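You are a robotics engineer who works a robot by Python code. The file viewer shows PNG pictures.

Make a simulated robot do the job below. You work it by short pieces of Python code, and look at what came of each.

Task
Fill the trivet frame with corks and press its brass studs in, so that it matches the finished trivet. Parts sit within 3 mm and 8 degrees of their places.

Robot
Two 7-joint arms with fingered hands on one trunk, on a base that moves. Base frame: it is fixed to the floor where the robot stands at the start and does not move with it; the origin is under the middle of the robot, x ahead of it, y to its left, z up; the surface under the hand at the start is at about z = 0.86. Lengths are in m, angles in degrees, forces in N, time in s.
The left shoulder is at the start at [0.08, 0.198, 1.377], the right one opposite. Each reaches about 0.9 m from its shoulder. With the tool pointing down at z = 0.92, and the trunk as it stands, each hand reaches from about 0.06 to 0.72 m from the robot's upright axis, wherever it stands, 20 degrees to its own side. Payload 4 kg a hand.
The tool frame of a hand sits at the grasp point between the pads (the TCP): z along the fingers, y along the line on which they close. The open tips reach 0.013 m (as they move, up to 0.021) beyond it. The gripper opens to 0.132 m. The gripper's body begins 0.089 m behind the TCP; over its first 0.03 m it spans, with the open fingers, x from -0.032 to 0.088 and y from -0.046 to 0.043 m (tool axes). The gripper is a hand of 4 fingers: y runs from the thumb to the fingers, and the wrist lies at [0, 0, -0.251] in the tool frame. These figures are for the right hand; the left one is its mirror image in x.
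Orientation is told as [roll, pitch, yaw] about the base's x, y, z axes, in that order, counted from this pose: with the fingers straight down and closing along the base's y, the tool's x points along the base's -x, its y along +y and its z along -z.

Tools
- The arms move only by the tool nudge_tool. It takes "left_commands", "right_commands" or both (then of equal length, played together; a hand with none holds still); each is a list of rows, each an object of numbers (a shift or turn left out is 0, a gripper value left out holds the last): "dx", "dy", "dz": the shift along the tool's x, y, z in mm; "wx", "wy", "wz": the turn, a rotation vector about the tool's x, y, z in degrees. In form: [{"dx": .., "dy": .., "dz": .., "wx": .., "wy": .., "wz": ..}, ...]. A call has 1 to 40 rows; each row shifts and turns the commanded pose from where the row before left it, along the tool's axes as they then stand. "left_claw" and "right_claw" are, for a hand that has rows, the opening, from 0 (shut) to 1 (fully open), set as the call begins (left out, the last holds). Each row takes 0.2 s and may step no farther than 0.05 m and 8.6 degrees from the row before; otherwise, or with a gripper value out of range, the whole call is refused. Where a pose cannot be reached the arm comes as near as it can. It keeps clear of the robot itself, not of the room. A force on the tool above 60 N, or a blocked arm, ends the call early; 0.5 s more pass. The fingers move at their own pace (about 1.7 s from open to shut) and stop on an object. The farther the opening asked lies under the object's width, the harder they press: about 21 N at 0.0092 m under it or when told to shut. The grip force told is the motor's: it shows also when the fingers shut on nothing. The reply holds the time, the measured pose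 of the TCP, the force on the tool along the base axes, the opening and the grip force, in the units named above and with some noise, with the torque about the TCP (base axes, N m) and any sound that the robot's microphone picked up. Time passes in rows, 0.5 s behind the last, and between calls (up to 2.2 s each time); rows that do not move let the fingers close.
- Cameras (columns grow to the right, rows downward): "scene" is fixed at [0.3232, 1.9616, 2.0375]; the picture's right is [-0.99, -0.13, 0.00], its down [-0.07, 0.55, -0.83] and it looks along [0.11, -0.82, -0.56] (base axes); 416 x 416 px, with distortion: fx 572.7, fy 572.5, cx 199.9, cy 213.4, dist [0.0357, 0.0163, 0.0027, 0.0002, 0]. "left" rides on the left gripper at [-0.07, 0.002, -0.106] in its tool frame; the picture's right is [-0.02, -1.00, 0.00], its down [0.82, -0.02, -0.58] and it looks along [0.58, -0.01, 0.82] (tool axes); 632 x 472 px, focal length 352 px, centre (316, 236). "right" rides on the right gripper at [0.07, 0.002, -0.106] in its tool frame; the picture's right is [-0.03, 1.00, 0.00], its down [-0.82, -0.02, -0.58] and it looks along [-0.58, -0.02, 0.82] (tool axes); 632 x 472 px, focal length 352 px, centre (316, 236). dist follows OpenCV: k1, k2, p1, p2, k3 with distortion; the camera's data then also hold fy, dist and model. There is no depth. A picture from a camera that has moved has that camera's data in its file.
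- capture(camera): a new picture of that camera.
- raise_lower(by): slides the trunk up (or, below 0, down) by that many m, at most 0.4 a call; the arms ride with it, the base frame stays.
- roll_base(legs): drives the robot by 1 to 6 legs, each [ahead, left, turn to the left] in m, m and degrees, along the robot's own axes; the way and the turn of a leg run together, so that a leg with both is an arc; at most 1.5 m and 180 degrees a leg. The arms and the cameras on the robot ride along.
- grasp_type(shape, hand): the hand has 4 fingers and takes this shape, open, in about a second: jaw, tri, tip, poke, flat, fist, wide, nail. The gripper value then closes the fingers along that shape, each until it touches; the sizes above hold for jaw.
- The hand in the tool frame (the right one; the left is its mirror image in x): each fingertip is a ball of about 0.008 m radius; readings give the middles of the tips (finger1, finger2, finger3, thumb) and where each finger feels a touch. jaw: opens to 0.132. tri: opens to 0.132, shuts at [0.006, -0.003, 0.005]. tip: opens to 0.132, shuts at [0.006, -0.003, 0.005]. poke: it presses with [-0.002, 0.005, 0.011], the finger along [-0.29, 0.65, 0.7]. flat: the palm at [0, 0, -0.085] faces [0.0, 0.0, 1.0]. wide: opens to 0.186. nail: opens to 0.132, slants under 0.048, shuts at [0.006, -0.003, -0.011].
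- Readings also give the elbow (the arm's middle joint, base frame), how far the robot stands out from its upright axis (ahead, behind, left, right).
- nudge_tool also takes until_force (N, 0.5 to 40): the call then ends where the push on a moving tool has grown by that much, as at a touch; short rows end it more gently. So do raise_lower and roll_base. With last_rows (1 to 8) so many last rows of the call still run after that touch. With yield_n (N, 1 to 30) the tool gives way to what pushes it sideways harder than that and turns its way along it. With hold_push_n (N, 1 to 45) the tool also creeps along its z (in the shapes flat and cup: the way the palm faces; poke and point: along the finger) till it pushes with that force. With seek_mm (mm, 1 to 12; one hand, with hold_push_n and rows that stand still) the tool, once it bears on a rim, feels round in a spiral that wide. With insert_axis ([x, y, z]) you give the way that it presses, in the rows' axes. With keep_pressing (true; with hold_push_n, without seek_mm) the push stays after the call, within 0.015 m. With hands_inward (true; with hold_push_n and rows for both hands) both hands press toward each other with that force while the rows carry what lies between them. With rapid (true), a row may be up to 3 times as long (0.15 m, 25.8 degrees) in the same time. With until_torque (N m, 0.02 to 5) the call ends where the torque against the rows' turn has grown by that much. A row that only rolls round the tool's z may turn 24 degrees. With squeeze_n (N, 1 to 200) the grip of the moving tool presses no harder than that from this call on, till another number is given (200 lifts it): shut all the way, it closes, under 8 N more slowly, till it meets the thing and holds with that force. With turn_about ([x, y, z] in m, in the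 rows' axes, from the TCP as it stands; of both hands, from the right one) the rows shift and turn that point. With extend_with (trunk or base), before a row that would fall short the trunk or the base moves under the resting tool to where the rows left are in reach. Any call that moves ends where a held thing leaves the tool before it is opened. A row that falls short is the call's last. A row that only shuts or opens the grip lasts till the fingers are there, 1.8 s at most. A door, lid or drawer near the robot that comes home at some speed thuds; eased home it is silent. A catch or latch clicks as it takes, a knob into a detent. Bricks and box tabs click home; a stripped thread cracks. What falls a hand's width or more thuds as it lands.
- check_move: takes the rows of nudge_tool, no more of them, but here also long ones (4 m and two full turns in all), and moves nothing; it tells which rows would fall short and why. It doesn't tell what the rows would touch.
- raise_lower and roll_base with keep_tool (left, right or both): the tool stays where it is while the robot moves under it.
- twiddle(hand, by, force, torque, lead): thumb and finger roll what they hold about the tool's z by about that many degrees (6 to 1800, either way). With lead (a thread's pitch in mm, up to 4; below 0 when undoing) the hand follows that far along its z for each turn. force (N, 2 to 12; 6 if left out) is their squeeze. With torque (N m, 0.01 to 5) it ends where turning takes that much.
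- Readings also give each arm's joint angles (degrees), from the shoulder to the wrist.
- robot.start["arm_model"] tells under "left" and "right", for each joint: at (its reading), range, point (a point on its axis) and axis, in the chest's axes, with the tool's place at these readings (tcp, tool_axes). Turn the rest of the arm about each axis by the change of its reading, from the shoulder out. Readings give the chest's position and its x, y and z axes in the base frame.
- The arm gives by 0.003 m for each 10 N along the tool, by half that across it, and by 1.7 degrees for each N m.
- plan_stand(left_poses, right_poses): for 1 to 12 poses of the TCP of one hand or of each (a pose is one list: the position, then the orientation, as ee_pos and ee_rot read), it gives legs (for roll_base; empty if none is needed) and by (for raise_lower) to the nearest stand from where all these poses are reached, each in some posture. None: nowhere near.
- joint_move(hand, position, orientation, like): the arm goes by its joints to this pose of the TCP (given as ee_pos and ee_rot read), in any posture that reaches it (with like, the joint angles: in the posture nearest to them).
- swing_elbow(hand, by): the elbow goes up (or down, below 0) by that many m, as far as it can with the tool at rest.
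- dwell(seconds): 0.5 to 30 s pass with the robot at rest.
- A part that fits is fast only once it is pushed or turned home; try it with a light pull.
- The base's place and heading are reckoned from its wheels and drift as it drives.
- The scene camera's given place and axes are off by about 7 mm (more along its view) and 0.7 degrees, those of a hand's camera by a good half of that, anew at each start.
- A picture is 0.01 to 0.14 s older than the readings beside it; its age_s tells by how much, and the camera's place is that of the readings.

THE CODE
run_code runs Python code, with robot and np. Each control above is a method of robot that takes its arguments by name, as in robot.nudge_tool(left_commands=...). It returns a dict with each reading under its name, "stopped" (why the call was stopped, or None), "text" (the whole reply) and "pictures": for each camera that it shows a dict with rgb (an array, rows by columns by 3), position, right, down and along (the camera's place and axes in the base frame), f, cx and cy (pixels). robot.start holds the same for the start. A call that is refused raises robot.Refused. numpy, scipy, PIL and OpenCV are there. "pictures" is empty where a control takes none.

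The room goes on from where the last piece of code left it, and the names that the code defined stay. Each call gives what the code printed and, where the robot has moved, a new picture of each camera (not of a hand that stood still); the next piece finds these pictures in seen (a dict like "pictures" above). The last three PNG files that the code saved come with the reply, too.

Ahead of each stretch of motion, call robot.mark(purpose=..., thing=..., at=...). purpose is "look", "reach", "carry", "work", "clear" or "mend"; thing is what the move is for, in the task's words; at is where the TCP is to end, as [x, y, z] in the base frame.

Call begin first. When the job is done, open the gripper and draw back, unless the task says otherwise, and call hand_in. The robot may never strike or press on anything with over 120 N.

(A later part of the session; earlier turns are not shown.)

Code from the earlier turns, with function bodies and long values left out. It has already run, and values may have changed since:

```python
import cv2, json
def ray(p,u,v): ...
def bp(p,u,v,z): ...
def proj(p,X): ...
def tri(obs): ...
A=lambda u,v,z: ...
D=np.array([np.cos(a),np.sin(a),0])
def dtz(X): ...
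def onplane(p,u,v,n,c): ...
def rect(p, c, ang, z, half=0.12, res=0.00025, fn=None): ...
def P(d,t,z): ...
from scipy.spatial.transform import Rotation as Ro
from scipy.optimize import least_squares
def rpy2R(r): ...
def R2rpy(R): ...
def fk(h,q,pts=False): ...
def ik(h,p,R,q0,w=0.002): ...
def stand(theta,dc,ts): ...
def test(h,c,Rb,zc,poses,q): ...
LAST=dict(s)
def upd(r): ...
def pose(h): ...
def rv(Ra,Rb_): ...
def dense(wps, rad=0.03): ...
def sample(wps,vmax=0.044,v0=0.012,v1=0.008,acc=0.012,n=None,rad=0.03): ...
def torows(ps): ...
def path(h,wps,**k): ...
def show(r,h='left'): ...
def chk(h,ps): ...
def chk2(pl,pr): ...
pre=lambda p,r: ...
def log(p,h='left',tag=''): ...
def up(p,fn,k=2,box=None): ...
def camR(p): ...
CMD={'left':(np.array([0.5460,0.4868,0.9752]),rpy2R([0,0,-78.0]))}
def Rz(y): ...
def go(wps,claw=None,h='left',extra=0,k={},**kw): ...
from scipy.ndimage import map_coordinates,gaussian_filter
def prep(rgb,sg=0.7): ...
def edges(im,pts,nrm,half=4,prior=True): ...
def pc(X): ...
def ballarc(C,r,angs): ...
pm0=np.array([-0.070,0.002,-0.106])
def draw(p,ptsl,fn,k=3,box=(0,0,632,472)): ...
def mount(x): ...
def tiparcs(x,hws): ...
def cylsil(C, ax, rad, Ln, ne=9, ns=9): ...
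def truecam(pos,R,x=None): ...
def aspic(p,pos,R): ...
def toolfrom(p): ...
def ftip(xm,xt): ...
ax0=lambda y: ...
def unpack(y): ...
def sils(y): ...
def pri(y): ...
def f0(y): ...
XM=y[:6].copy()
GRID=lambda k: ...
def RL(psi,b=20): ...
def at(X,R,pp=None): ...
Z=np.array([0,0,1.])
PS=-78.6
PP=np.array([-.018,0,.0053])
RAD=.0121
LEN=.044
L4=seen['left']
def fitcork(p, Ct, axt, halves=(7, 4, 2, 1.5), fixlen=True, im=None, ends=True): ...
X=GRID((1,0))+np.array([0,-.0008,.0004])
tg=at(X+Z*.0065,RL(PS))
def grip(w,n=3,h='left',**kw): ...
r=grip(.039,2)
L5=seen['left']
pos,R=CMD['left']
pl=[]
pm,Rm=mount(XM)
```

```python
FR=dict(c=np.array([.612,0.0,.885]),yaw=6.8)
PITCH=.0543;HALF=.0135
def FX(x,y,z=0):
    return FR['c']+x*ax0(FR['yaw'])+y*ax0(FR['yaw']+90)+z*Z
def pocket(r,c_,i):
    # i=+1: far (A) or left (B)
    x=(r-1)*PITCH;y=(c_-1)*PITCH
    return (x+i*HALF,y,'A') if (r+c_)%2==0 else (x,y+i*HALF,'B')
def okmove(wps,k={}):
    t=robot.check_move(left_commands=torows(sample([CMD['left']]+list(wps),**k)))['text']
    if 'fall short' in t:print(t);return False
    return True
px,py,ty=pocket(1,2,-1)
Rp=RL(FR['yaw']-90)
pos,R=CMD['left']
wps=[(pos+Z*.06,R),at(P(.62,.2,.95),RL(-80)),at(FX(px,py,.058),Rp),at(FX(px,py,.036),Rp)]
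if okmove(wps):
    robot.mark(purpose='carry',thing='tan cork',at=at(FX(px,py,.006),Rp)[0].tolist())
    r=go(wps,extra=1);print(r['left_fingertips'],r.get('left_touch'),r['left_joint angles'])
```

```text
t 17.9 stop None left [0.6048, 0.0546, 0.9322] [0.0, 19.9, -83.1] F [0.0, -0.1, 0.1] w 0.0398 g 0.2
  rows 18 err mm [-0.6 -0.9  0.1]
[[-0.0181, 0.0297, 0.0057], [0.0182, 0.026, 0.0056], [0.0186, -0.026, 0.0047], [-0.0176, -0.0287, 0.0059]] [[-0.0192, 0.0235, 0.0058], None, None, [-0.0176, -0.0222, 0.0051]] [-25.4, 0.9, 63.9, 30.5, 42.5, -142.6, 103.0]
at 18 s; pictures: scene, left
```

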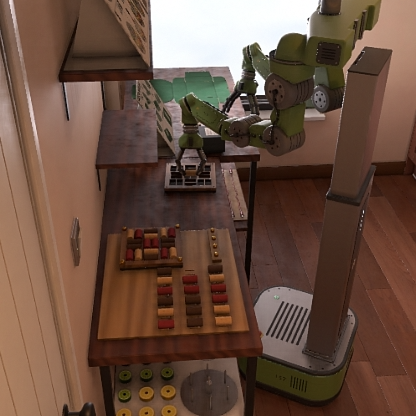

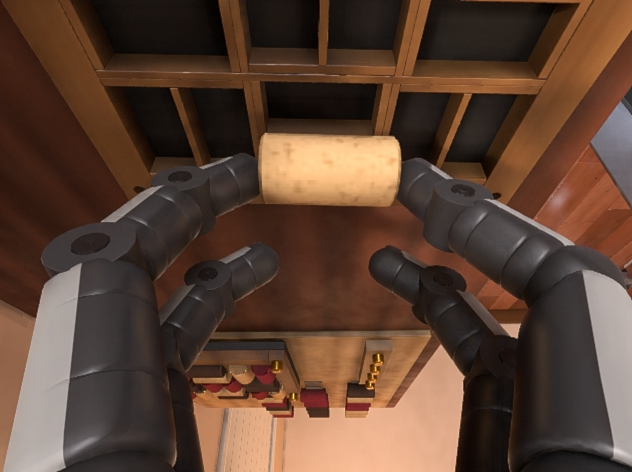

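```python
L6=seen['left'];log(L6,tag='overframe1')
POCK=[(r,c_,i) for r in range(3) for c_ in range(3) for i in(-1,1)]
GEO=dict(pitch=.054,half=.0135,L=.0442,W=.024)
def fedges(G,skip=()):
    A=[];Tg=[];Nn=[];ID=[]
    for k in POCK:
        if k in skip:continue
        r,c_,i=k;cx,cy=(r-1)*G['pitch'],(c_-1)*G['pitch']
        if (r+c_)%2==0:cx+=i*G['half'];hx,hy=G['W']/2,G['L']/2
        else:cy+=i*G['half'];hx,hy=G['L']/2,G['W']/2
        for sg in(1,-1):
            for t in np.linspace(-.8,.8,9 if (r+c_)%2==0 else 5):A.append([cx+sg*hx,cy+t*hy,0]);Tg.append([0,1,0]);Nn.append([sg,0,0]);ID.append(k)
            for t in np.linspace(-.8,.8,5 if (r+c_)%2==0 else 9):A.append([cx+t*hx,cy+sg*hy,0]);Tg.append([1,0,0]);Nn.append([0,sg,0]);ID.append(k)
    return np.array(A),np.array(Tg,float),np.array(Nn,float),ID
def handmask():
    m=np.ones((472,632),np.uint8)
    cv2.fillPoly(m,[np.array([(0,472),(0,240),(60,215),(140,160),(240,145),(252,125),(408,125),(415,148),(500,172),(632,255),(632,472)])],0);return m
HM=handmask()
def frameproj(y,pos,R,A,Tg):
    o,Rc=truecam(pos,R)
    Rf=Ro.from_euler('xyz',[y[4],y[5],FR['yaw']+y[3]],degrees=True).as_matrix()
    Xc=(FR['c']+y[:3]/1000+A@Rf.T-o)@Rc;pts=pc(Xc);tg=pc(Xc+.001*Tg@Rf.T@Rc)-pts
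    n=np.stack([-tg[:,1],tg[:,0]],1);return pts,n/np.linalg.norm(n,axis=1)[:,None]
pos,R=CMD['left'];A_,Tg_,Nn_,ID_=fedges(GEO)
draw(L6,[frameproj(np.zeros(6),pos,R,A_,Tg_)[0]],'a.png',2,(0,0,632,260))
up(L6,'b.png',5,(200,0,460,220))
```

```text
at 18 s; pictures: a.png, b.png
```

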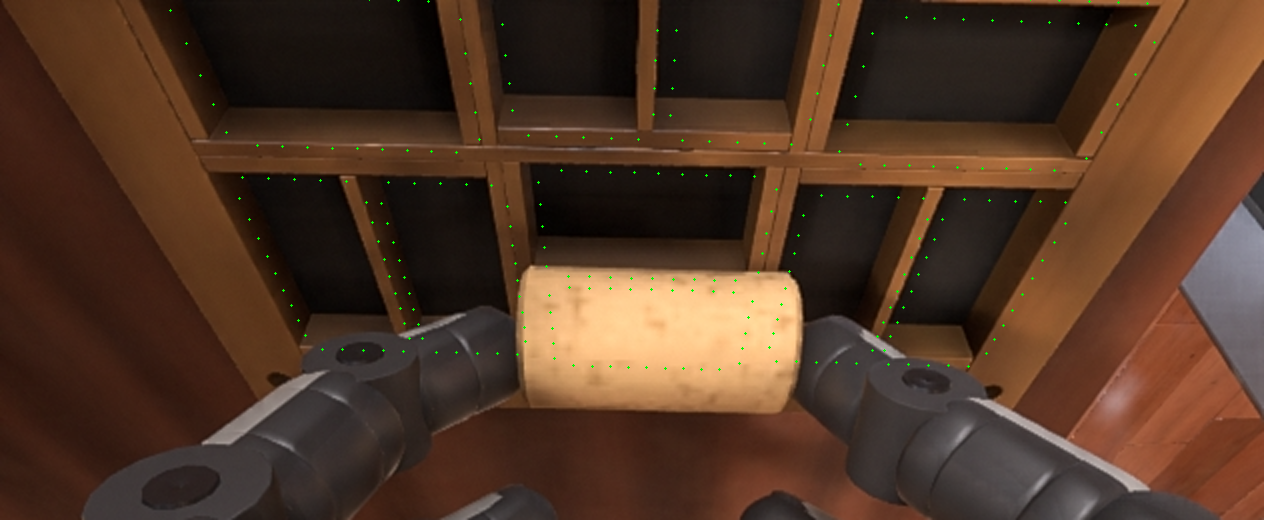

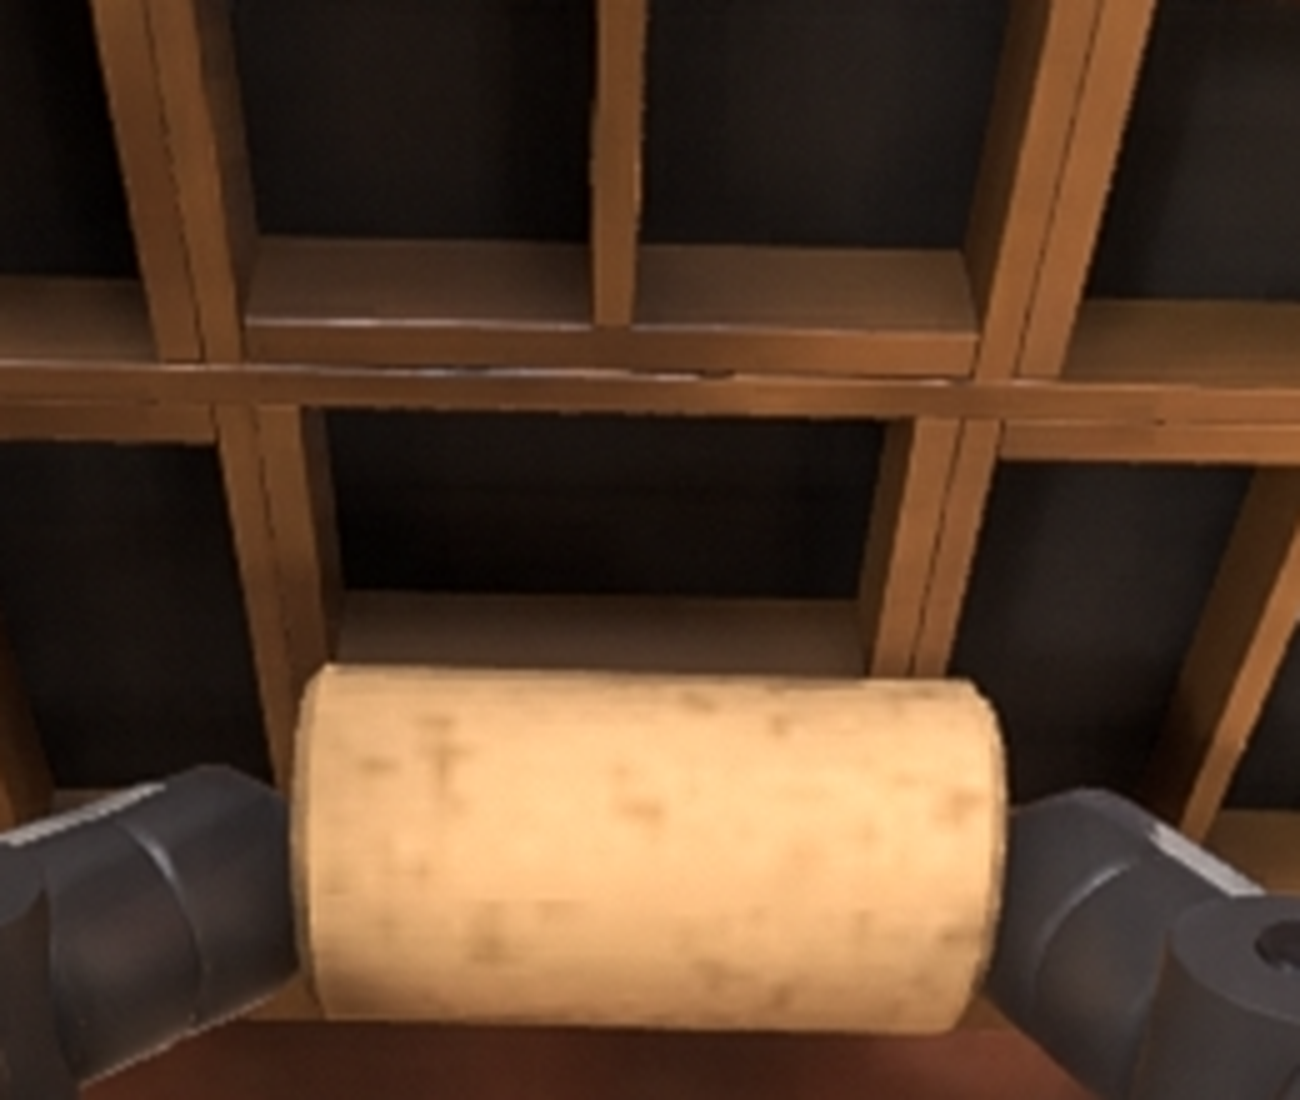

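```python
GEO['H']=.011
cp=np.array([[.0221,.0285,0],[-.0221,.0285,0],[.0255,.0221,0],[-.0255,.0221,0],[.0795,.0319,0],[-.0795,.0319,0]]);cu=np.array([(260,81),(382.8,83.4),(249,63.8),(395,66.8),(104,85.5),(536.5,95)])
r_=least_squares(lambda y:np.r_[(frameproj(y,pos,R,cp,cp*0+[1,0,0])[0]-cu).ravel(),y[4:]/.1],np.zeros(6));y0=r_.x;print(y0,r_.fun)
def darkedges(G,camf,skip=()):
    A,Tg,Nn,ID=fedges(G,skip);vis=((camf-A)*(-Nn)).sum(1)>0
    B=A.copy();B[vis,2]=-G['H']
    # other end of the sight line: must lie within the pocket
    zz=np.where(vis,0,-G['H']);O=B+(camf-B)*((zz-B[:,2])/(camf[2]-B[:,2]))[:,None];ok=np.zeros(len(A),bool)
    for j,(r,c_,i) in enumerate(ID):
        cx,cy=(r-1)*G['pitch'],(c_-1)*G['pitch']
        if (r+c_)%2==0:cx+=i*G['half'];hx,hy=G['W']/2,G['L']/2
        else:cy+=i*G['half'];hx,hy=G['L']/2,G['W']/2
        ok[j]=abs(O[j,0]-cx)<hx-.0015 and abs(O[j,1]-cy)<hy-.0015
    return A,Tg,vis,ok
def infr(X,y=np.zeros(6)):return Ro.from_euler('z',FR['yaw']+y[3],degrees=True).inv().apply(X-FR['c']-y[:3]/1000)
def inmask(pts,M=None):
    M=HM if M is None else M
    u=np.round(pts).astype(int);ins=(u[:,0]>3)&(u[:,0]<628)&(u[:,1]>3)&(u[:,1]<468);ins[ins]=M[u[ins,1],u[ins,0]]>0;return ins
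im=prep(L6['rgb'],.5);y=np.r_[y0,44.2,24,11,13.5]
gg=lambda y:dict(pitch=.054,L=y[6]/1000,W=y[7]/1000,H=y[8]/1000,half=y[9]/1000)
for h in(4,3,2,1.5):
    _,_,vis,ok=darkedges(gg(y),infr(truecam(pos,R)[0],y))
    def mod(y):
        A,Tg,_,_=fedges(gg(y));A[vis,2]=-y[8]/1000;return frameproj(y,pos,R,A,Tg)
    pts,n=mod(y);ok&=inmask(pts);e,g_=edges(im,pts[ok],n[ok],h)
    r_=least_squares(lambda y:np.r_[((mod(y)[0][ok]-e)*n[ok]).sum(1),y[4:6]/.3],y,loss='soft_l1',f_scale=.3);y=r_.x;print(y,np.median(abs(r_.fun)),ok.sum())
print(np.sqrt(np.diag(np.linalg.inv(r_.jac.T@r_.jac)))*.3)
C,a,cp_,e_=fitcork(L6,np.array([-.0194,0,.0104]),[0,1,0]);print(C*1000,a,e_)
print('cork in frame',infr(pos+R@C,y)*1000,'pocket',pocket(1,2,-1))
draw(L6,[mod(y)[0][ok],cp_],'a.png',2,(0,0,632,260))
```

```text
[ 3.2155 -1.6731  0.8157  0.5228 -0.0014 -0.0028] [ 0.0863 -0.1859 -0.0405  0.1031 -0.8892 -0.5819  0.7563 -0.2945  0.3867  0.564  -0.2923  0.4552 -0.0144 -0.0276]
[ 3.3766 -2.0628  1.4271  0.5391 -0.2209 -0.1758 44.5673 24.0927 11.3274 13.5098] 0.1172762386962787 132
[ 3.3718 -2.0633  1.4056  0.5365 -0.2172 -0.1882 44.556  24.0804 11.2958 13.5153] 0.11870957442466971 131
[ 3.3715 -2.0636  1.4066  0.5363 -0.2178 -0.189  44.5559 24.0815 11.2962 13.5153] 0.12052124252120126 131
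[ 3.3715 -2.0636  1.4067  0.5363 -0.2179 -0.189  44.5559 24.0816 11.2963 13.5153] 0.12056198505618737 131
[0.0379 0.0301 0.112  0.0278 0.1028 0.0406 0.0939 0.0884 0.1794 0.0171]
[-19.2975  -0.439   11.4998] [-0.0004  1.     -0.0054] 0.26869278517125533
cork in frame [-3.129  44.1807 28.3236] pocket (0.0, 0.0408, 'B')
at 18 s; pictures: a.png
```

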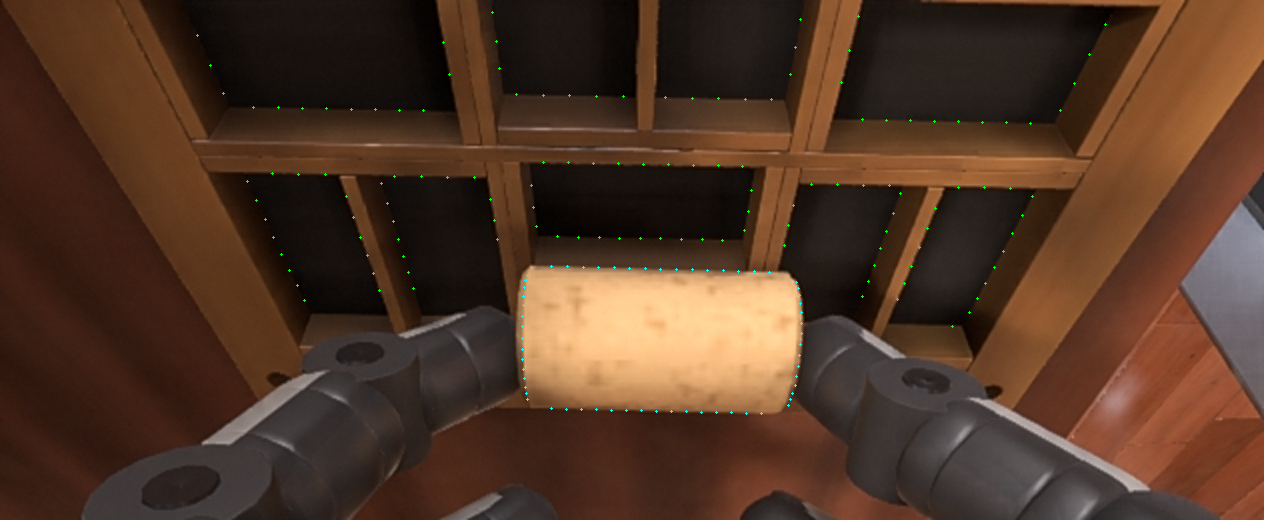

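```python
GEO=dict(pitch=.054,half=.0135,L=.04455,W=.0241,H=.0113);PITCH=.054
FR['c']=FR['c']+y[:3]/1000;FR['yaw']+=y[3];print(FR)
FILLED={}
def fitframe(p,pos,R,halves=(4,2.5,1.5),M=None,y0=None):
    im=prep(p['rgb'],.5);y=np.zeros(6) if y0 is None else np.array(y0,float);cam=truecam(pos,R)[0]
    Mk=(HM if M is None else M).copy()
    o,Rc=truecam(pos,R)
    for k in FILLED:
        px,py,ty=pocket(*k);an=np.linspace(0,2*np.pi,24);ax=ax0(FR['yaw']+(90 if ty=='A' else 0));sd=np.cross(ax,Z)
        Q=np.vstack([FX(px,py,.001)+sg*.0235*ax+.0138*(np.cos(an)[:,None]*sd+np.sin(an)[:,None]*Z) for sg in(1,-1)]);Qc=(Q-o)@Rc
        if Qc[:,2].min()>.01:cv2.fillConvexPoly(Mk,cv2.convexHull(np.round(np.clip(pc(Qc),-3000,3000)).astype(np.int32)),0)
    for h in halves:
        A,Tg,vis,ok=darkedges(GEO,infr(cam,y),FILLED);A[vis,2]=-GEO['H']
        pts,n=frameproj(y,pos,R,A,Tg);ok&=inmask(pts,Mk);A=A[ok];Tg=Tg[ok];n=n[ok];e,g_=edges(im,pts[ok],n,h)
        r_=least_squares(lambda y:np.r_[((frameproj(y,pos,R,A,Tg)[0]-e)*n).sum(1)*np.minimum(g_/15,1),y[:3]/3,y[3]/.4,y[4:6]/.15],y,loss='soft_l1',f_scale=.3);y=r_.x
    return y,frameproj(y,pos,R,A,Tg)[0],np.median(abs(r_.fun)),len(A)
def corkpose(k,z,C,a,y=np.zeros(6),lean=20):
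    # tool pose that puts the held cork (centre C, axis a in tool) over pocket k, z above the wall tops
    px,py,ty=pocket(*k);yaw=FR['yaw']+y[3]
    X=FR['c']+y[:3]/1000+px*ax0(yaw)+py*ax0(yaw+90)+z*Z
    R=RL(yaw-(180 if ty=='A' else 90),lean)
    a=np.array(a)*np.sign(a[1]);R=R@Ro.align_vectors([[0,1,0]],[a])[0].as_matrix()
    return (X-R@C,R)
K=(1,2,-1)
r=go([corkpose(K,.0155,C,[0,1,0])],extra=2)
L7=r['pictures']['left'];pos,R=CMD['left']
y,fp,e,n=fitframe(L7,pos,R);print(y,e,n)
C,a,cp_,e_=fitcork(L7,C,[0,1,0]);print(C*1000,a,e_)
print('cork in frame',infr(pos+R@C,y)*1000)
draw(L7,[fp,cp_],'a.png',4,(170,20,490,260))
```

```text
{'c': array([ 0.6154, -0.0021,  0.8864]), 'yaw': np.float64(7.336294871662293)}
t 19.2 stop None left [0.6092, 0.0528, 0.92] [0.0, 20.0, -82.6] F [1.6, -0.5, 0.5] w 0.0386 g 0.4
  rows 4 err mm [0.4 0.6 0.7]
Traceback (most recent call last):
  File "code30", line 27, in <module>
    L7=r['pictures']['left'];pos,R=CMD['left']
       ~~~~~~~~~~~~~^^^^^^^^
KeyError: 'left'
at 19 s; pictures: scene, left
```

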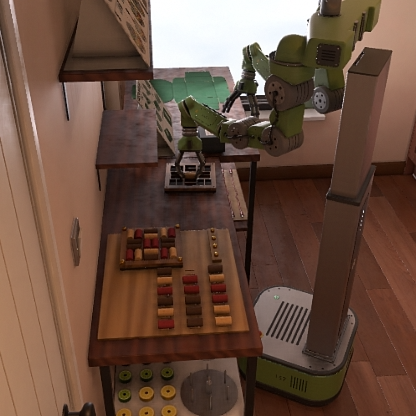

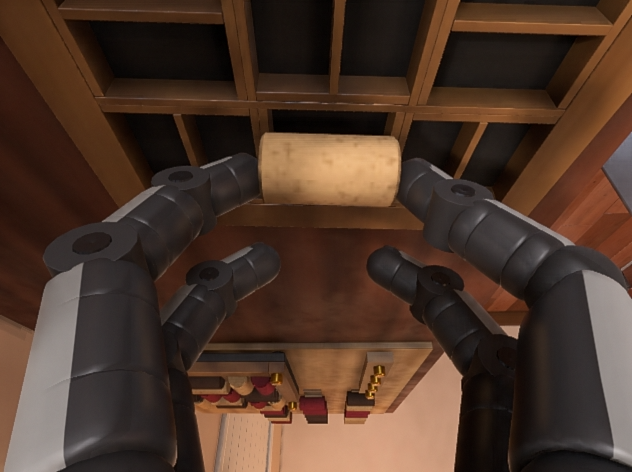

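```python
L7=seen['left'];pos,R=CMD['left']
y,fp,e,n=fitframe(L7,pos,R);print(y,e,n)
C,a,cp_,e_=fitcork(L7,C,[0,1,0]);print(C*1000,a,e_)
print('cork in frame',infr(pos+R@C,y)*1000)
draw(L7,[fp,cp_],'a.png',4,(170,20,490,260))
```

```text
[-0.2298 -1.1505  0.2412  0.0455 -0.512  -0.1962] 0.15094381736565524 117
[-19.9931   0.0237  10.237 ] [-0.0047  0.9999 -0.0155] 0.33850496779162725
cork in frame [ 0.8697 40.5255 16.2075]
at 19 s; pictures: a.png
```

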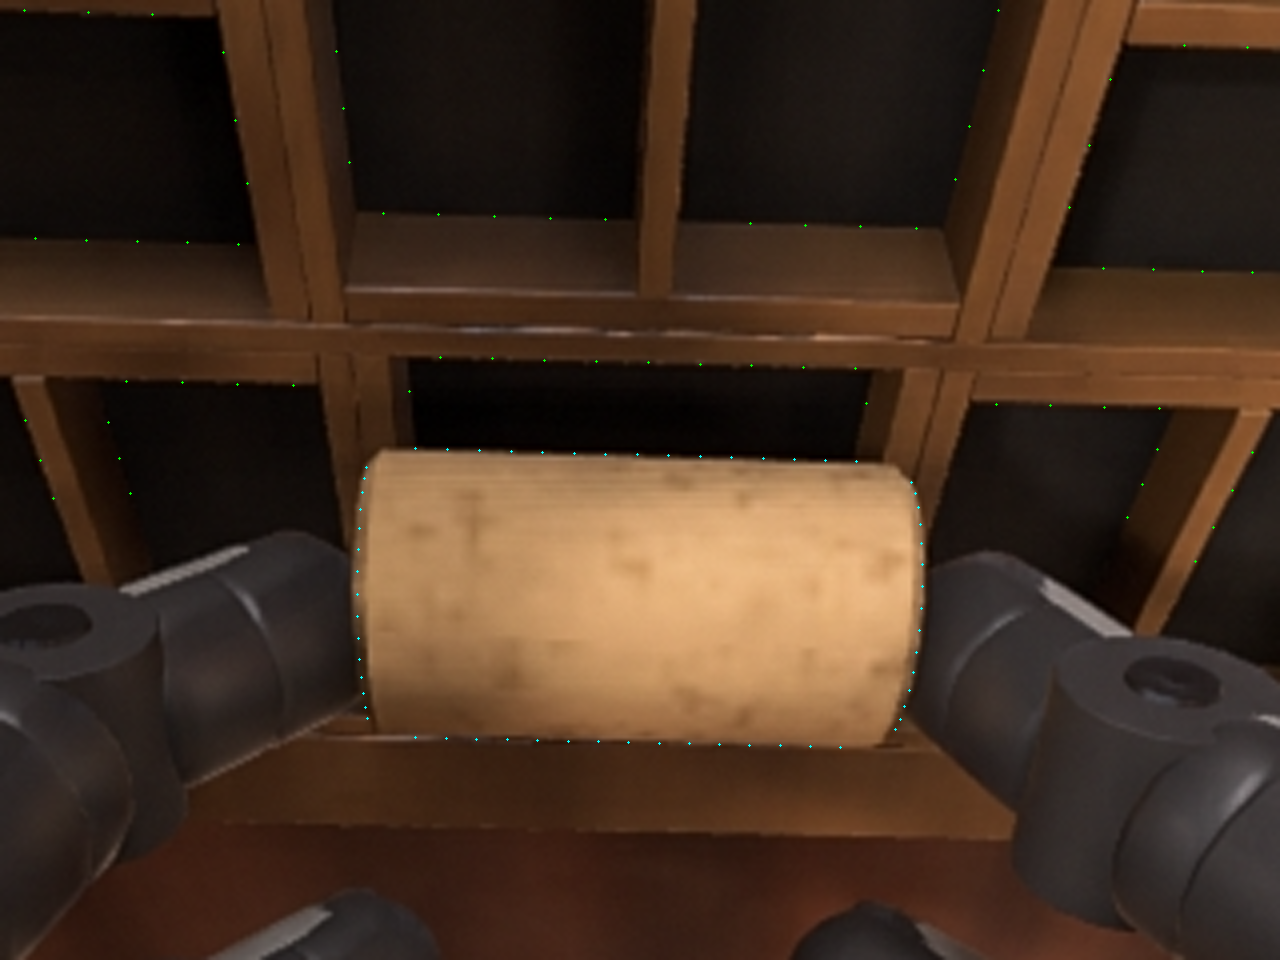

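```python
C=np.array([-.0197,0,.0108])
t1=corkpose(K,.013,C,[0,1,0],y);t2=corkpose(K,.002,C,[0,1,0],y)
r=go([t1+(0.001,),t2],k=dict(vmax=.004),extra=2,until_force=6)
print(r['left_fingertips'],r.get('left_touch'),r.get('left_mean force'))
L8=robot.capture(camera='left')['pictures']['left'];pos,R=CMD['left']
y,fp,e,n=fitframe(L8,pos,R,y0=y);print(y,e,n)
up(L8,'a.png',4,(170,20,490,260))
```

```text
t 20.5 stop None left [0.6095, 0.0515, 0.9068] [0.0, 20.0, -82.6] F [-0.2, -0.1, 0.2] w 0.0381 g 0.5
  rows 6 err mm [ 1.5 -0.1  1.3]
[[-0.0181, 0.0283, 0.0059], [0.0174, 0.026, 0.005], [0.0184, -0.0261, 0.0053], [-0.0181, -0.0279, 0.006]] [[-0.0195, 0.0235, 0.0091], None, None, [-0.018, -0.0237, 0.0052]] [-0.11, 0.42, 0.8]
[-0.9715 -0.4112 -0.5544  0.1019 -0.5656 -0.1743] 0.1370554171947628 107
at 21 s; pictures: scene, left, a.png
```

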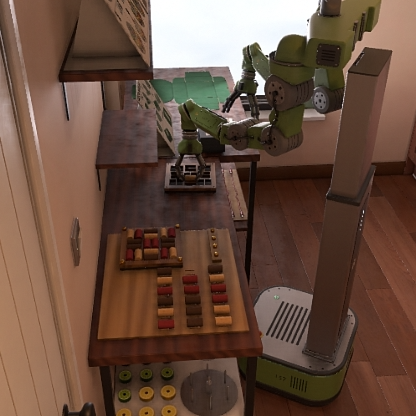

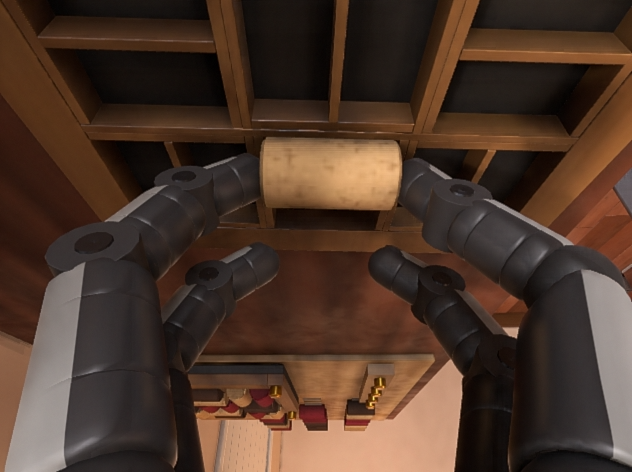

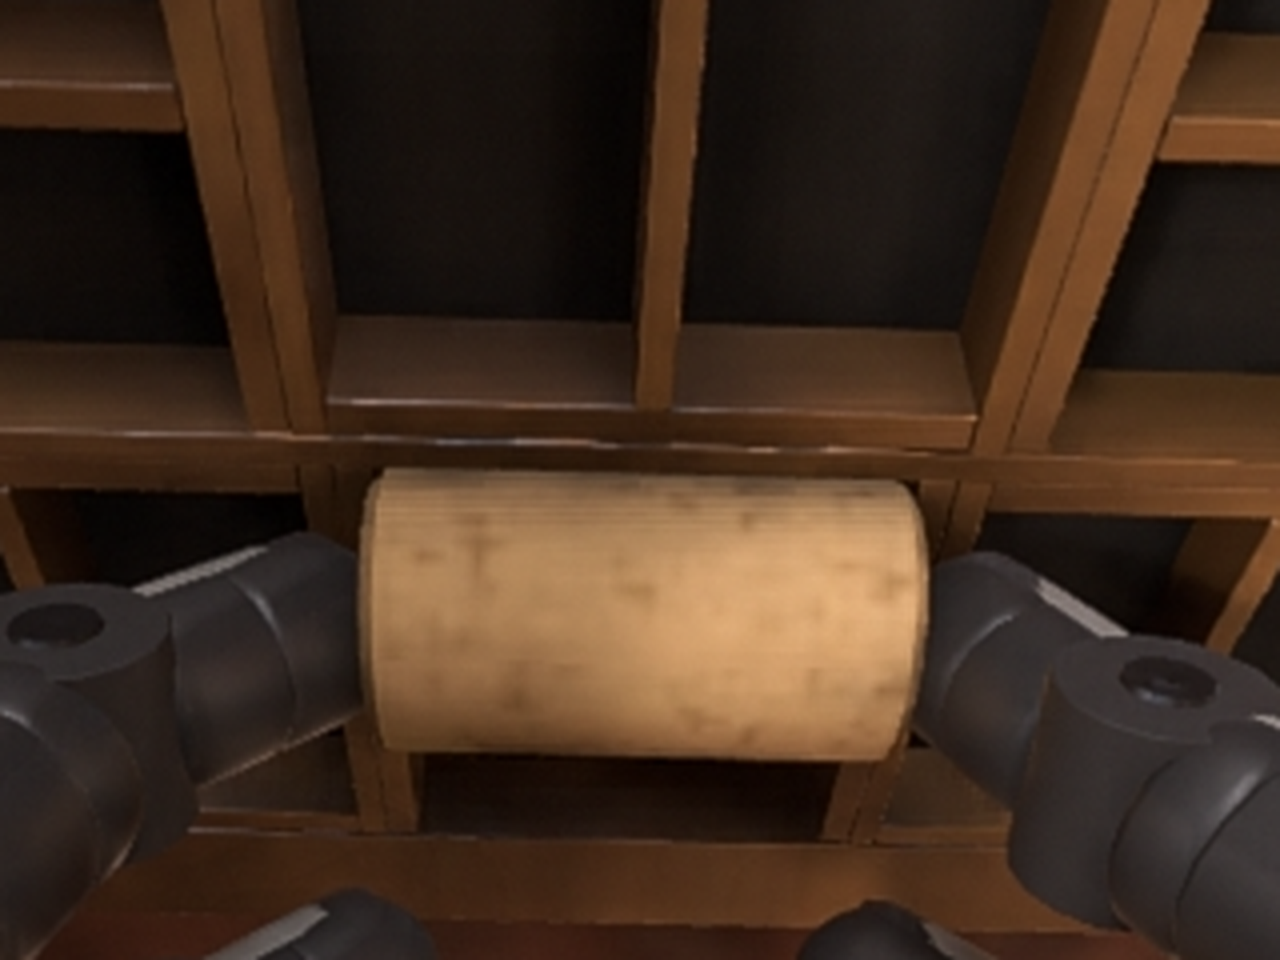

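```python
C,a,cp_,e_=fitcork(L8,C+[.001,0,-.001],[0,1,0],halves=(3,2,1.5));print(C*1000,a,e_)
print('cork in frame',infr(pos+R@C,y)*1000,'pinch',infr(pos+R@PP,y)*1000)
print(LAST['text'])
```

```text
[-18.6828  -0.4212   9.7648] [0.0059 0.9999 0.01  ] 0.4631199389611238
cork in frame [ 0.2589 40.2731  4.1163] pinch [ 0.6793 39.3873  8.5454]
time: 20.5
left_ee_pos: [0.6095, 0.0515, 0.9068]
left_ee_rot: [0.0, 20.0, -82.6]
left_ft_force: [-0.2, -0.1, 0.2]
left_mean force: [-0.11, 0.42, 0.8]
left_moment: [-0.03, -0.05, 0.0]
left_width: 0.0381
left_gripper_force: 0.5
left_shape: tip
left_fingertips: [[-0.0181, 0.0283, 0.0059], [0.0174, 0.026, 0.005], [0.0184, -0.0261, 0.0053], [-0.0181, -0.0279, 0.006]]
left_touch: [[-0.0195, 0.0235, 0.0091], -, -, [-0.018, -0.0237, 0.0052]]
left_joint angles: [-25.4, 4.1, 57.2, 31.7, 39.6, -138.4, 100.9]
left_elbow: [0.3932, 0.1787, 1.1665]
right_ee_pos: [0.442, -0.3148, 1.0174]
right_ee_rot: [0.0, -18.2, 61.7]
right_ft_force: [0.6, 0.1, 0.5]
right_mean force: [0.08, 0.09, -0.22]
right_moment: [-0.02, 0.02, 0.02]
right_width: 0.132
right_gripper_force: 0.1
right_shape: jaw
right_fingertips: [[0.0177, 0.0739, 0.0047], [-0.0175, 0.0743, 0.0041], [-0.0182, -0.0731, 0.0045], [0.0184, -0.0739, 0.0048]]
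right_joint angles: [31.9, -22.5, 85.1, 49.0, 128.7, 159.8, -83.9]
right_elbow: [0.2094, -0.1524, 1.1799]
left joints allow a turn about the tool's z of: [290.0, -80.0]
trunk travel left (down, up): [-0.787, 0.053]
robot x, y, heading: [0.1312, 0.1342, -17.8]
stands out: [0.575, 0.275, 0.287, 0.464]
chest position: [0.1328, 0.1331, 1.3805]
chest axes: [[0.9525, -0.3046, -0.0019], [0.3046, 0.9525, 0.0009], [0.0016, -0.0014, 1.0]]
at 21 s; pictures: none, as the robot has not moved
```

```python
robot.mark(purpose='clear',thing='tan cork',at=(pos+Z*.018).tolist())
r=grip(.052,1)
r=go([(pos+Z*.018,R)])
L9=robot.capture(camera='left')['pictures']['left'];pos,R=CMD['left']
FILLED[K]='tan'
y,fp,e,n=fitframe(L9,pos,R,y0=y);print(y,e,n)
def seatfit(p,k,y,z0=.002):
    pos,R=CMD['left'];px,py,ty=pocket(*k);yaw=FR['yaw']+y[3]
    X=FR['c']+y[:3]/1000+px*ax0(yaw)+py*ax0(yaw+90)+z0*Z
    C,a,cp_,e_=fitcork(p,R.T@(X-pos),R.T@ax0(yaw+(90 if ty=='A' else 0)),halves=(5,3,2,1.5))
    print(k,'off mm',np.round((infr(pos+R@C,y)-[px,py,0])*1000,2),'axis',np.round(Ro.from_euler('z',yaw,degrees=True).inv().apply(R@a),3),round(e_,2));return cp_
cp_=seatfit(L9,K,y)
draw(L9,[fp,cp_],'a.png',4,(170,20,490,260))
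```

```text
t 21.7 stop None left [0.608, 0.0527, 0.9044] [-0.1, 20.0, -82.6] F [-0.3, 0.2, -0.8] w 0.0514 g 0.1
  tips [[-0.0178, 0.0342, 0.0049], [0.0176, 0.0335, 0.0051], [0.0184, -0.0329, 0.0051], [-0.017, -0.0346, 0.0062]]
t 22.5 stop None left [0.6077, 0.0545, 0.9244] [0.0, 20.0, -82.6] F [-0.4, 0.5, 0.2] w 0.0515 g 0.0
  rows 2 err mm [-0.3  2.9  0.9]
[-0.3032 -1.9698 -0.2765  0.091  -0.3613 -0.145 ] 0.1386400662149662 109
(1, 2, -1) off mm [-0.29  1.86 -2.63] axis [ 1.    -0.009  0.01 ] 0.3
at 23 s; pictures: scene, left, a.png
```

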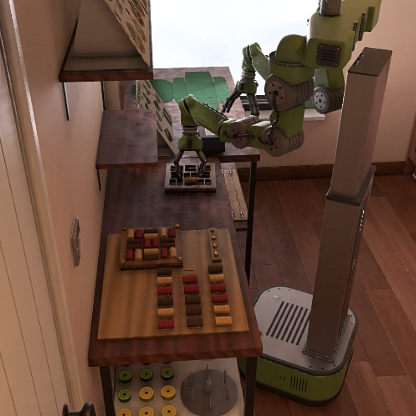

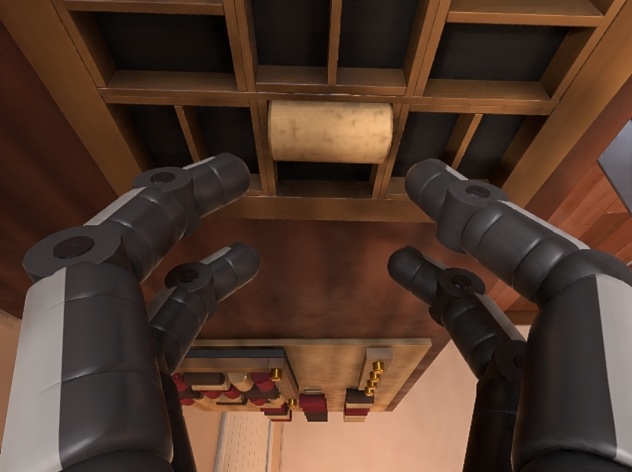

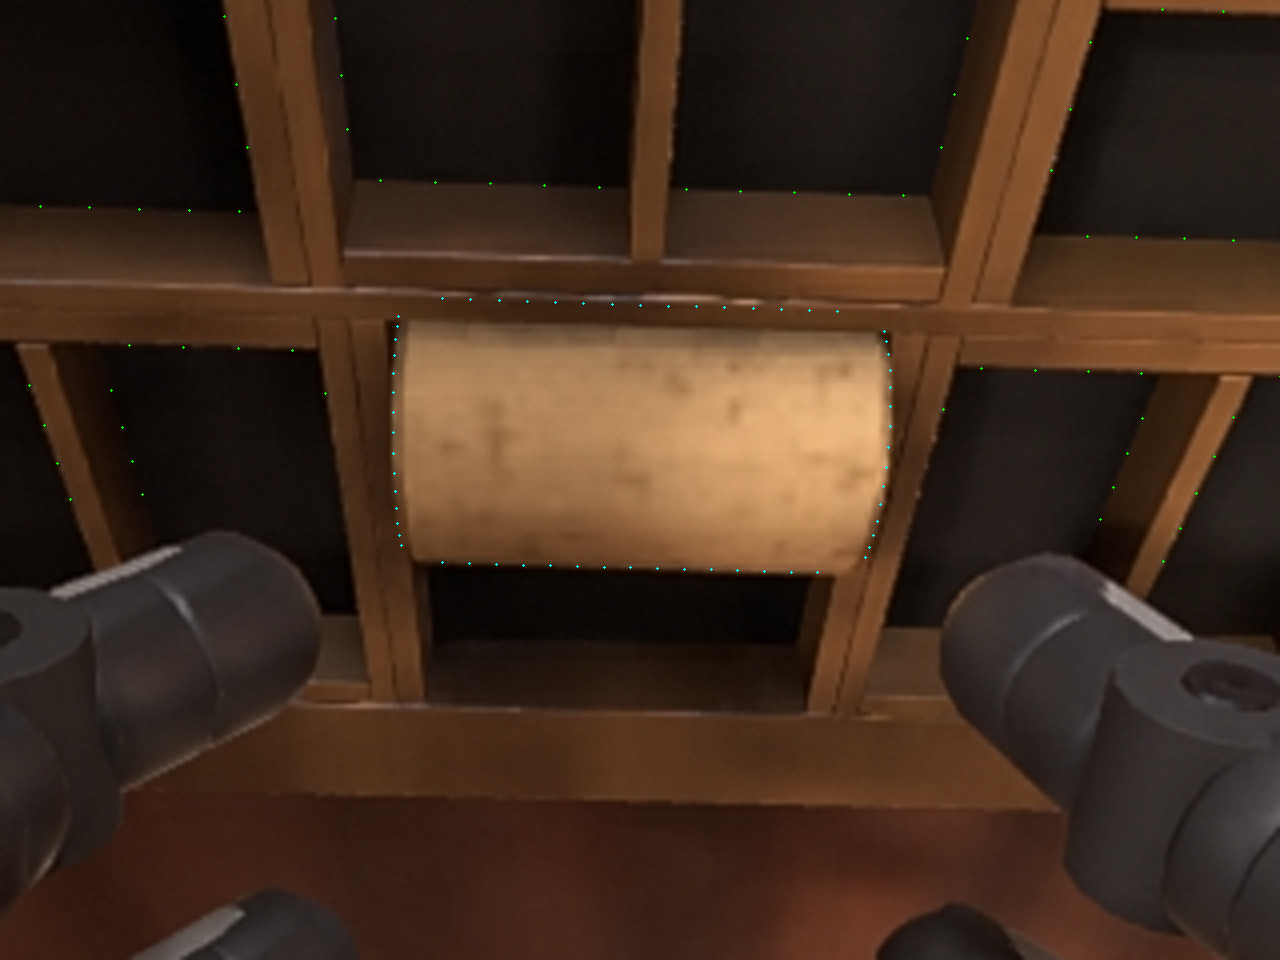

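```python
def chroma(rgb,sg=.7):
    a=np.stack([gaussian_filter(rgb[...,k].astype(float),sg) for k in range(3)],-1)+6
    return a/a.sum(-1,keepdims=True)*400
def held(p,C0=np.array([-.020,0,.0112])):
    pm,Rm=mount(XM);im=prep(p['rgb']);ic=chroma(p['rgb'])
    def mod(y):return C0+y[:3]/1000,np.array([np.radians(y[3]),1,np.radians(y[4])])
    def sil(y):
        C,a=mod(y);return cylsil(Rm.T@(C-pm),Rm.T@a,RAD,LEN,15,15)
    y=np.zeros(5)
    for h,h2 in((9,4),(4,3),(2,2.5),(1.5,2)):
        pts,n=sil(y);e1,g1=edges(im,pts[:30],n[:30],h);e2,g2=edges(ic,pts[30:],n[30:],h2)
        e=np.vstack([e1,e2]);w=np.r_[np.minimum(g1/12,1),np.minimum(g2/12,1)]
        r_=least_squares(lambda y:np.r_[((sil(y)[0]-e)*n).sum(1)*w,y[:3]/3,y[3:]/.6],y,loss='soft_l1',f_scale=.4);y=r_.x
    C,a=mod(y);return C,a/np.linalg.norm(a),sil(y)[0],np.median(abs(r_.fun))
for p in(L5,L6,L7,L8):
    C,a,pts,e=held(p);print(C*1000,a,e)
# outer rim edges
RIM=.0972
def rimedges(camf):
    A=[];Tg=[]
    for sg in(1,-1):
        for t in np.linspace(-.9,.9,19):
            if sg*camf[0]<RIM-.01:A.append([sg*RIM,t*RIM,0]);Tg.append([0,1,0])
            if sg*camf[1]<RIM-.01:A.append([t*RIM,sg*RIM,0]);Tg.append([1,0,0])
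    return np.array(A),np.array(Tg,float)
pos,R=CMD['left'];A,Tg=rimedges(infr(truecam(pos,R)[0]));pts,n=frameproj(y,pos,R,A,Tg);ok=inmask(pts)
e,g_=edges(prep(L9['rgb']),pts[ok],n[ok],3);Ap=aspic(L9,pos,R)
print(np.array([infr(bp(Ap,u,v,FR['c'][2]+y[2]/1000),y)[:2] for u,v in e])*1000,g_)
draw(L9,[pts],'a.png',2,(0,0,632,260))
```

```text
[-20.1392  -0.7362   8.6185] [-0.0018  1.      0.0036] 0.5992804267378656
[-20.3054   0.026    9.0614] [0.0008 1.     0.0009] 0.9455993780252991
[-20.3847   0.0097   9.2386] [ 0.0023  1.     -0.0014] 0.44452489619976193
[-19.2858  -0.3262   8.1717] [0.0012 1.     0.0019] 0.9433388194247843
[[ 97.1556   9.7181]
 [ 96.96    19.3385]
 [ 96.9533  29.0401]
 [ 96.9472  38.7343]
 [ 96.7826  48.3243]
 [ 96.7119  57.956 ]
 [ 96.6276  67.5664]
 [-96.5819  19.0859]
 [-96.5232  28.7214]
 [-96.3949  38.3061]
 [-96.3221  47.9088]
 [-96.2003  57.4681]
 [-96.1495  67.0602]] [34.5351 29.4101 34.1383 36.1202 35.6825 36.2235 32.019  61.0858 38.1858 34.4964 40.7454 44.5301 44.8789]
at 23 s; pictures: a.png
```

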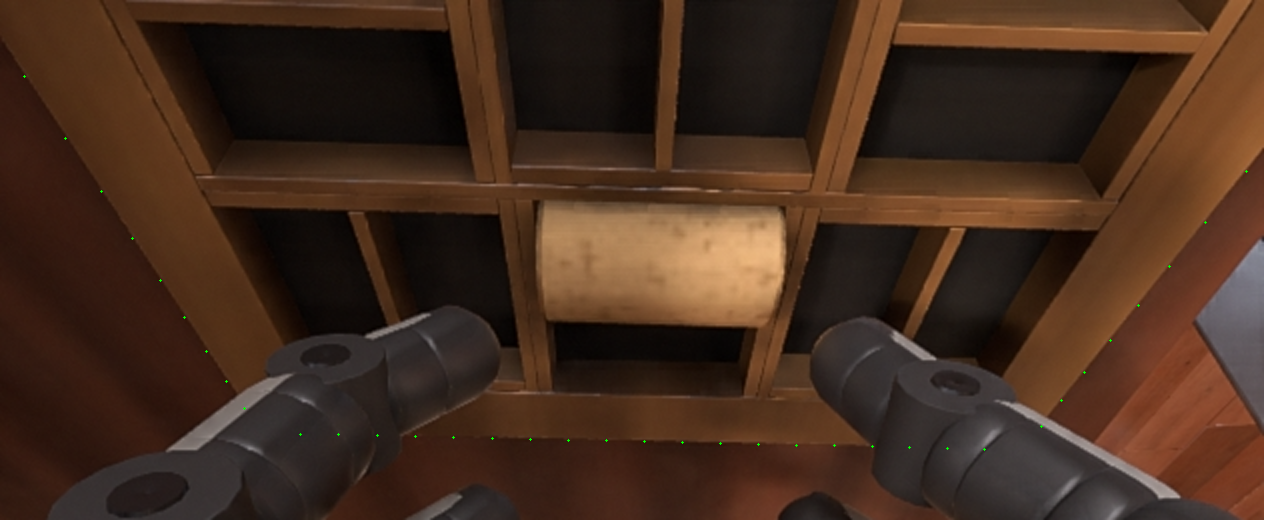

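```python
RIM=.097
pm,Rm=mount(XM);q=Rm.T@(PP-pm);XM=XM.copy();XM[3]-=.35;_,Rm=mount(XM);XM[:3]=(PP-Rm@q-pm0)*1000;print(XM)
def Rfr(y):return Ro.from_euler('xyz',[y[4],y[5],FR['yaw']+y[3]],degrees=True).as_matrix()
def infr(X,y=np.zeros(6)):return Rfr(y).T@(X-FR['c']-y[:3]/1000)
def outfr(Xl,y=np.zeros(6)):return FR['c']+y[:3]/1000+Rfr(y)@np.array(Xl,float)
def held(p,C0=np.array([-.0203,0,.0112])):
    pm,Rm=mount(XM);im=prep(p['rgb']);ic=chroma(p['rgb'])
    def mod(y):return C0+y[:3]/1000,np.array([np.radians(y[3]),1,np.radians(y[4])])
    def sil(y):
        C,a=mod(y);return cylsil(Rm.T@(C-pm),Rm.T@a,RAD,LEN+y[5]/1000,15,15)
    y=np.r_[np.zeros(5),.6]
    for h,h2 in((9,4),(4,3),(2,2.5),(1.5,2)):
        pts,n=sil(y);e1,g1=edges(im,pts[:30],n[:30],h);e2,g2=edges(ic,pts[30:],n[30:],h2)
        e=np.vstack([e1,e2]);w=np.r_[np.minimum(g1/12,1),np.minimum(g2/12,1)]
        r_=least_squares(lambda y:np.r_[((sil(y)[0]-e)*n).sum(1)*w,y[:3]/2,y[3:5]/.6,(y[5]-.6)/.5],y,loss='soft_l1',f_scale=.4);y=r_.x
    C,a=mod(y);return C,a/np.linalg.norm(a),sil(y)[0],np.median(abs(r_.fun))
def fitframe(p,pos,R,halves=(6,4,2.5,1.5),M=None,y0=None):
    im=prep(p['rgb'],.5);y=np.zeros(6) if y0 is None else np.array(y0,float);o,Rc=truecam(pos,R)
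    Mk=(HM if M is None else M).copy()
    for k in FILLED:
        px,py,ty=pocket(*k);an=np.linspace(0,2*np.pi,24);ax=ax0(FR['yaw']+(90 if ty=='A' else 0));sd=np.cross(ax,Z)
        Q=np.vstack([FX(px,py,.001)+sg*.024*ax+.014*(np.cos(an)[:,None]*sd+np.maximum(np.sin(an),0)[:,None]*Z) for sg in(1,-1)]);Qc=(Q-o)@Rc
        if Qc[:,2].min()>.01:cv2.fillConvexPoly(Mk,cv2.convexHull(np.round(np.clip(pc(Qc),-3000,3000)).astype(np.int32)),0)
    for h in halves:
        A,Tg,vis,ok=darkedges(GEO,infr(o,y),FILLED);A[vis,2]=-GEO['H']
        A2_,T2=rimedges(infr(o,y));A=np.vstack([A,A2_]);Tg=np.vstack([Tg,T2]);ok=np.r_[ok,np.ones(len(A2_),bool)]
        pts,n=frameproj(y,pos,R,A,Tg);ok&=inmask(pts,Mk);A=A[ok];Tg=Tg[ok];n=n[ok];e,g_=edges(im,pts[ok],n,h)
        r_=least_squares(lambda y:np.r_[((frameproj(y,pos,R,A,Tg)[0]-e)*n).sum(1)*np.minimum(g_/15,1),y[:3]/3,y[3]/.4,y[4:6]/.25],y,loss='soft_l1',f_scale=.3);y=r_.x
    return y,frameproj(y,pos,R,A,Tg)[0],np.median(abs(r_.fun)),len(A)
def corkpose(k,z,C,y=np.zeros(6),lean=25,a=None):
    px,py,ty=pocket(*k);R=RL(FR['yaw']+y[3]-(180 if ty=='A' else 90),lean)
    if a is not None:R=R@Ro.align_vectors([[0,1,0]],[a])[0].as_matrix()
    return (outfr([px,py,z],y)-R@C,R)
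for p in(L5,L6,L7,L8):
    C,a,pts,e=held(p);print(C*1000,a,e)
print(fitframe(L9,*CMD['left'])[::2])
def snap():return robot.capture(camera='left')['pictures']['left']
SRC={(0,i):c_ for i,c_ in enumerate('brown tan red red tan tan'.split())}
SRC.update({(1,i):c_ for i,c_ in enumerate('tan red red brown brown brown'.split())})
SRC.update({(2,i):c_ for i,c_ in enumerate('brown tan red brown tan red'.split())})
WANT={(2,2,1):'red',(2,2,-1):'tan',(2,1,1):'brown',(2,1,-1):'brown',(2,0,1):'tan',(2,0,-1):'red',(1,2,1):'brown',(1,2,-1):'tan',(1,1,1):'red',(1,1,-1):'red',(1,0,1):'tan',(1,0,-1):'brown',(0,2,1):'red',(0,2,-1):'tan',(0,1,1):'brown',(0,1,-1):'brown',(0,0,1):'tan',(0,0,-1):'red'}
OFF={}
def pinch():return CMD['left'][0]+CMD['left'][1]@PP
def psi():
    yv=CMD['left'][1][:,1];return (np.degrees(np.arctan2(yv[1],yv[0]))-90+270)%360-270
def reach(sk,lean=28,hz=.007):
    X=GRID(sk)+OFF.get(sk,0);Rs=RL(PS,lean);p0=pinch();R0_=CMD['left'][1];ps0=psi()
    d0=dtz(p0)[0]
    first=p0+Z*(.94-p0[2])-D*max(0,d0-.64)*.5
    wps=[at(first,R0_)]
    if ps0<-120:wps+=[at(P(.615,.06,.95),RL(-135,24)),at(P(.63,.28,.95),RL(-88,24))]
    else:wps+=[at(P(.625,.24,.95),RL(-80,24))]
    wps+=[at(X+Z*.06,Rs),at(X+Z*hz,Rs)]
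    assert okmove(wps)
    robot.mark(purpose='reach',thing=SRC[sk]+' cork',at=wps[-1][0].tolist())
    r=go(wps,claw=.057/.132,extra=1);assert not r['stopped']
    return lookcork(sk)
def lookcork(sk):
    p=snap();pos,R=CMD['left'];X=GRID(sk)+OFF.get(sk,0)
    C,a,pts,e=fitcork(p,R.T@(X-pos),R.T@ax0(11.4));Xm=pos+R@C;print('  cork off grid',np.round((Xm-GRID(sk))*1000,1),'pinch above',round((pinch()-Xm)[2]*1000,1),round(e,2))
    draw(p,[pts],'a.png',2,(170,90,490,260));return Xm
Xm=reach((0,0))
```

```text
[-1.0238  3.2237  4.1854  0.0206 -0.0129 -0.1745]
[-19.1884  -0.8351  10.8316] [-0.0004  1.     -0.001 ] 0.14711549120475614
[-18.9376  -0.2472  12.1774] [0.0009 1.     0.0032] 0.2781046819853899
[-19.6901  -0.2647  10.9013] [-0.0011  1.     -0.0006] 0.23594499056609797
[-18.0892  -0.4554  10.9294] [-0.0009  1.      0.0004] 0.20928425786132324
(array([-0.3383, -1.7864, -0.518 ,  0.0918, -0.1194, -0.1428]), np.float64(0.13472984802829088))
t 25.1 stop stopped in row 9 (left hand): the arm was blocked (arm near the robot's body); the commanded pose is now the measured one left [0.5682, 0.2993, 0.9587] [0.0, 22.7, -80.8] F [-0.2, -0.1, 0.7] w 0.056 g 0.0
stopped in row 9 (left hand): the arm was blocked (arm near the robot's body); the commanded pose is now the measured one
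  rows 18 err mm [0. 0. 0.]
Traceback (most recent call last):
  File "code36", line 63, in <module>
    Xm=reach((0,0))
  File "code36", line 57, in reach
    r=go(wps,claw=.057/.132,extra=1);assert not r['stopped']
                                            ^^^^^^^^^^^^^^^^
AssertionError
at 25 s; pictures: scene, left
```

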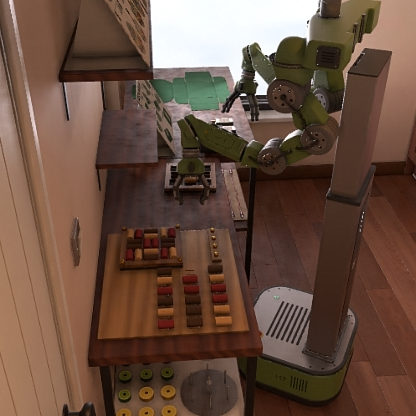

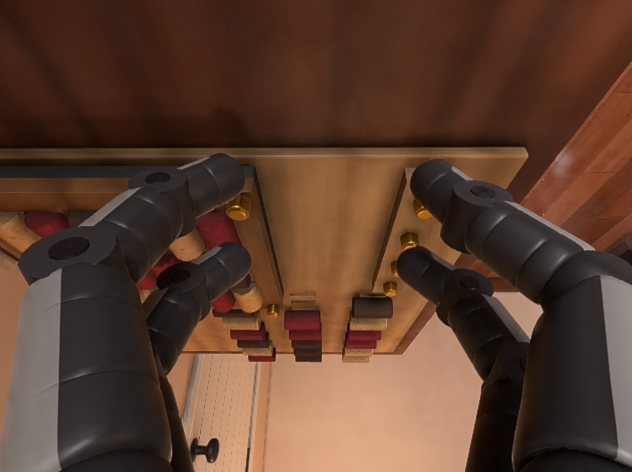

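```python
print(LAST['text'])
CMD['left']=pose('left');print(dtz(pinch()))
X=GRID((0,0));Rs=RL(PS,28)
for via in[(.625,.26,.95),(.65,.26,.945),(.66,.27,.94)]:
    wps=[at(P(*via),RL(-80,24)),at(X+Z*.055,Rs),at(X+Z*.007,Rs)]
    print(via,robot.check_move(left_commands=torows(sample([CMD['left']]+wps)))['text'][:300])
```

```text
time: 25.1
left_ee_pos: [0.5682, 0.2993, 0.9587]
left_ee_rot: [0.0, 22.7, -80.8]
left_ft_force: [-0.2, -0.1, 0.7]
left_moment: [-0.03, -0.02, -0.02]
left_width: 0.056
left_gripper_force: 0.0
left_shape: tip
left_fingertips: [[-0.0183, 0.0357, 0.0046], [0.0176, 0.0361, 0.0051], [0.0179, -0.0379, 0.0052], [-0.0177, -0.0357, 0.006]]
left_joint angles: [1.5, -41.2, 81.8, 65.1, 40.5, -151.2, 80.6]
left_elbow: [0.2905, 0.291, 1.1426]
right_ee_pos: [0.4427, -0.3151, 1.0179]
right_ee_rot: [0.1, -18.2, 61.7]
right_ft_force: [0.1, -1.2, 1.6]
right_moment: [0.01, 0.01, -0.03]
right_width: 0.132
right_gripper_force: 0.0
right_shape: jaw
right_fingertips: [[0.0177, 0.0739, 0.0047], [-0.0175, 0.0743, 0.0041], [-0.0182, -0.0731, 0.0045], [0.0184, -0.0739, 0.0048]]
right_joint angles: [31.8, -22.4, 86.5, 47.8, 127.9, 160.6, -84.5]
right_elbow: [0.2128, -0.1582, 1.1791]
left joints allow a turn about the tool's z of: [260.0, -90.0]
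trunk travel left (down, up): [-0.784, 0.056]
robot x, y, heading: [0.1312, 0.1342, -17.8]
stands out: [0.523, 0.275, 0.339, 0.464]
chest position: [0.1305, 0.1317, 1.3735]
chest axes: [[0.9525, -0.3045, -0.002], [0.3045, 0.9525, 0.0009], [0.0017, -0.0015, 1.0]]
stops so far: 1
stopped in row 9 (left hand): the arm was blocked (arm near the robot's body); the commanded pose is now the measured one
[0.6184 0.1558 0.9469]
(0.625, 0.26, 0.95) every row is in reach
left fingertips at the last pose, as now bent (base frame): [[0.491, 0.576, 0.884], [0.486, 0.608, 0.901], [0.413, 0.593, 0.901], [0.42, 0.562, 0.883]]
(0.65, 0.26, 0.945) every row is in reach
left fingertips at the last pose, as now bent (base frame): [[0.491, 0.576, 0.885], [0.485, 0.608, 0.901], [0.413, 0.593, 0.901], [0.42, 0.562, 0.883]]
(0.66, 0.27, 0.94) every row is in reach
left fingertips at the last pose, as now bent (base frame): [[0.491, 0.576, 0.884], [0.485, 0.608, 0.901], [0.413, 0.593, 0.901], [0.42, 0.562, 0.884]]
at 25 s; pictures: scene
```

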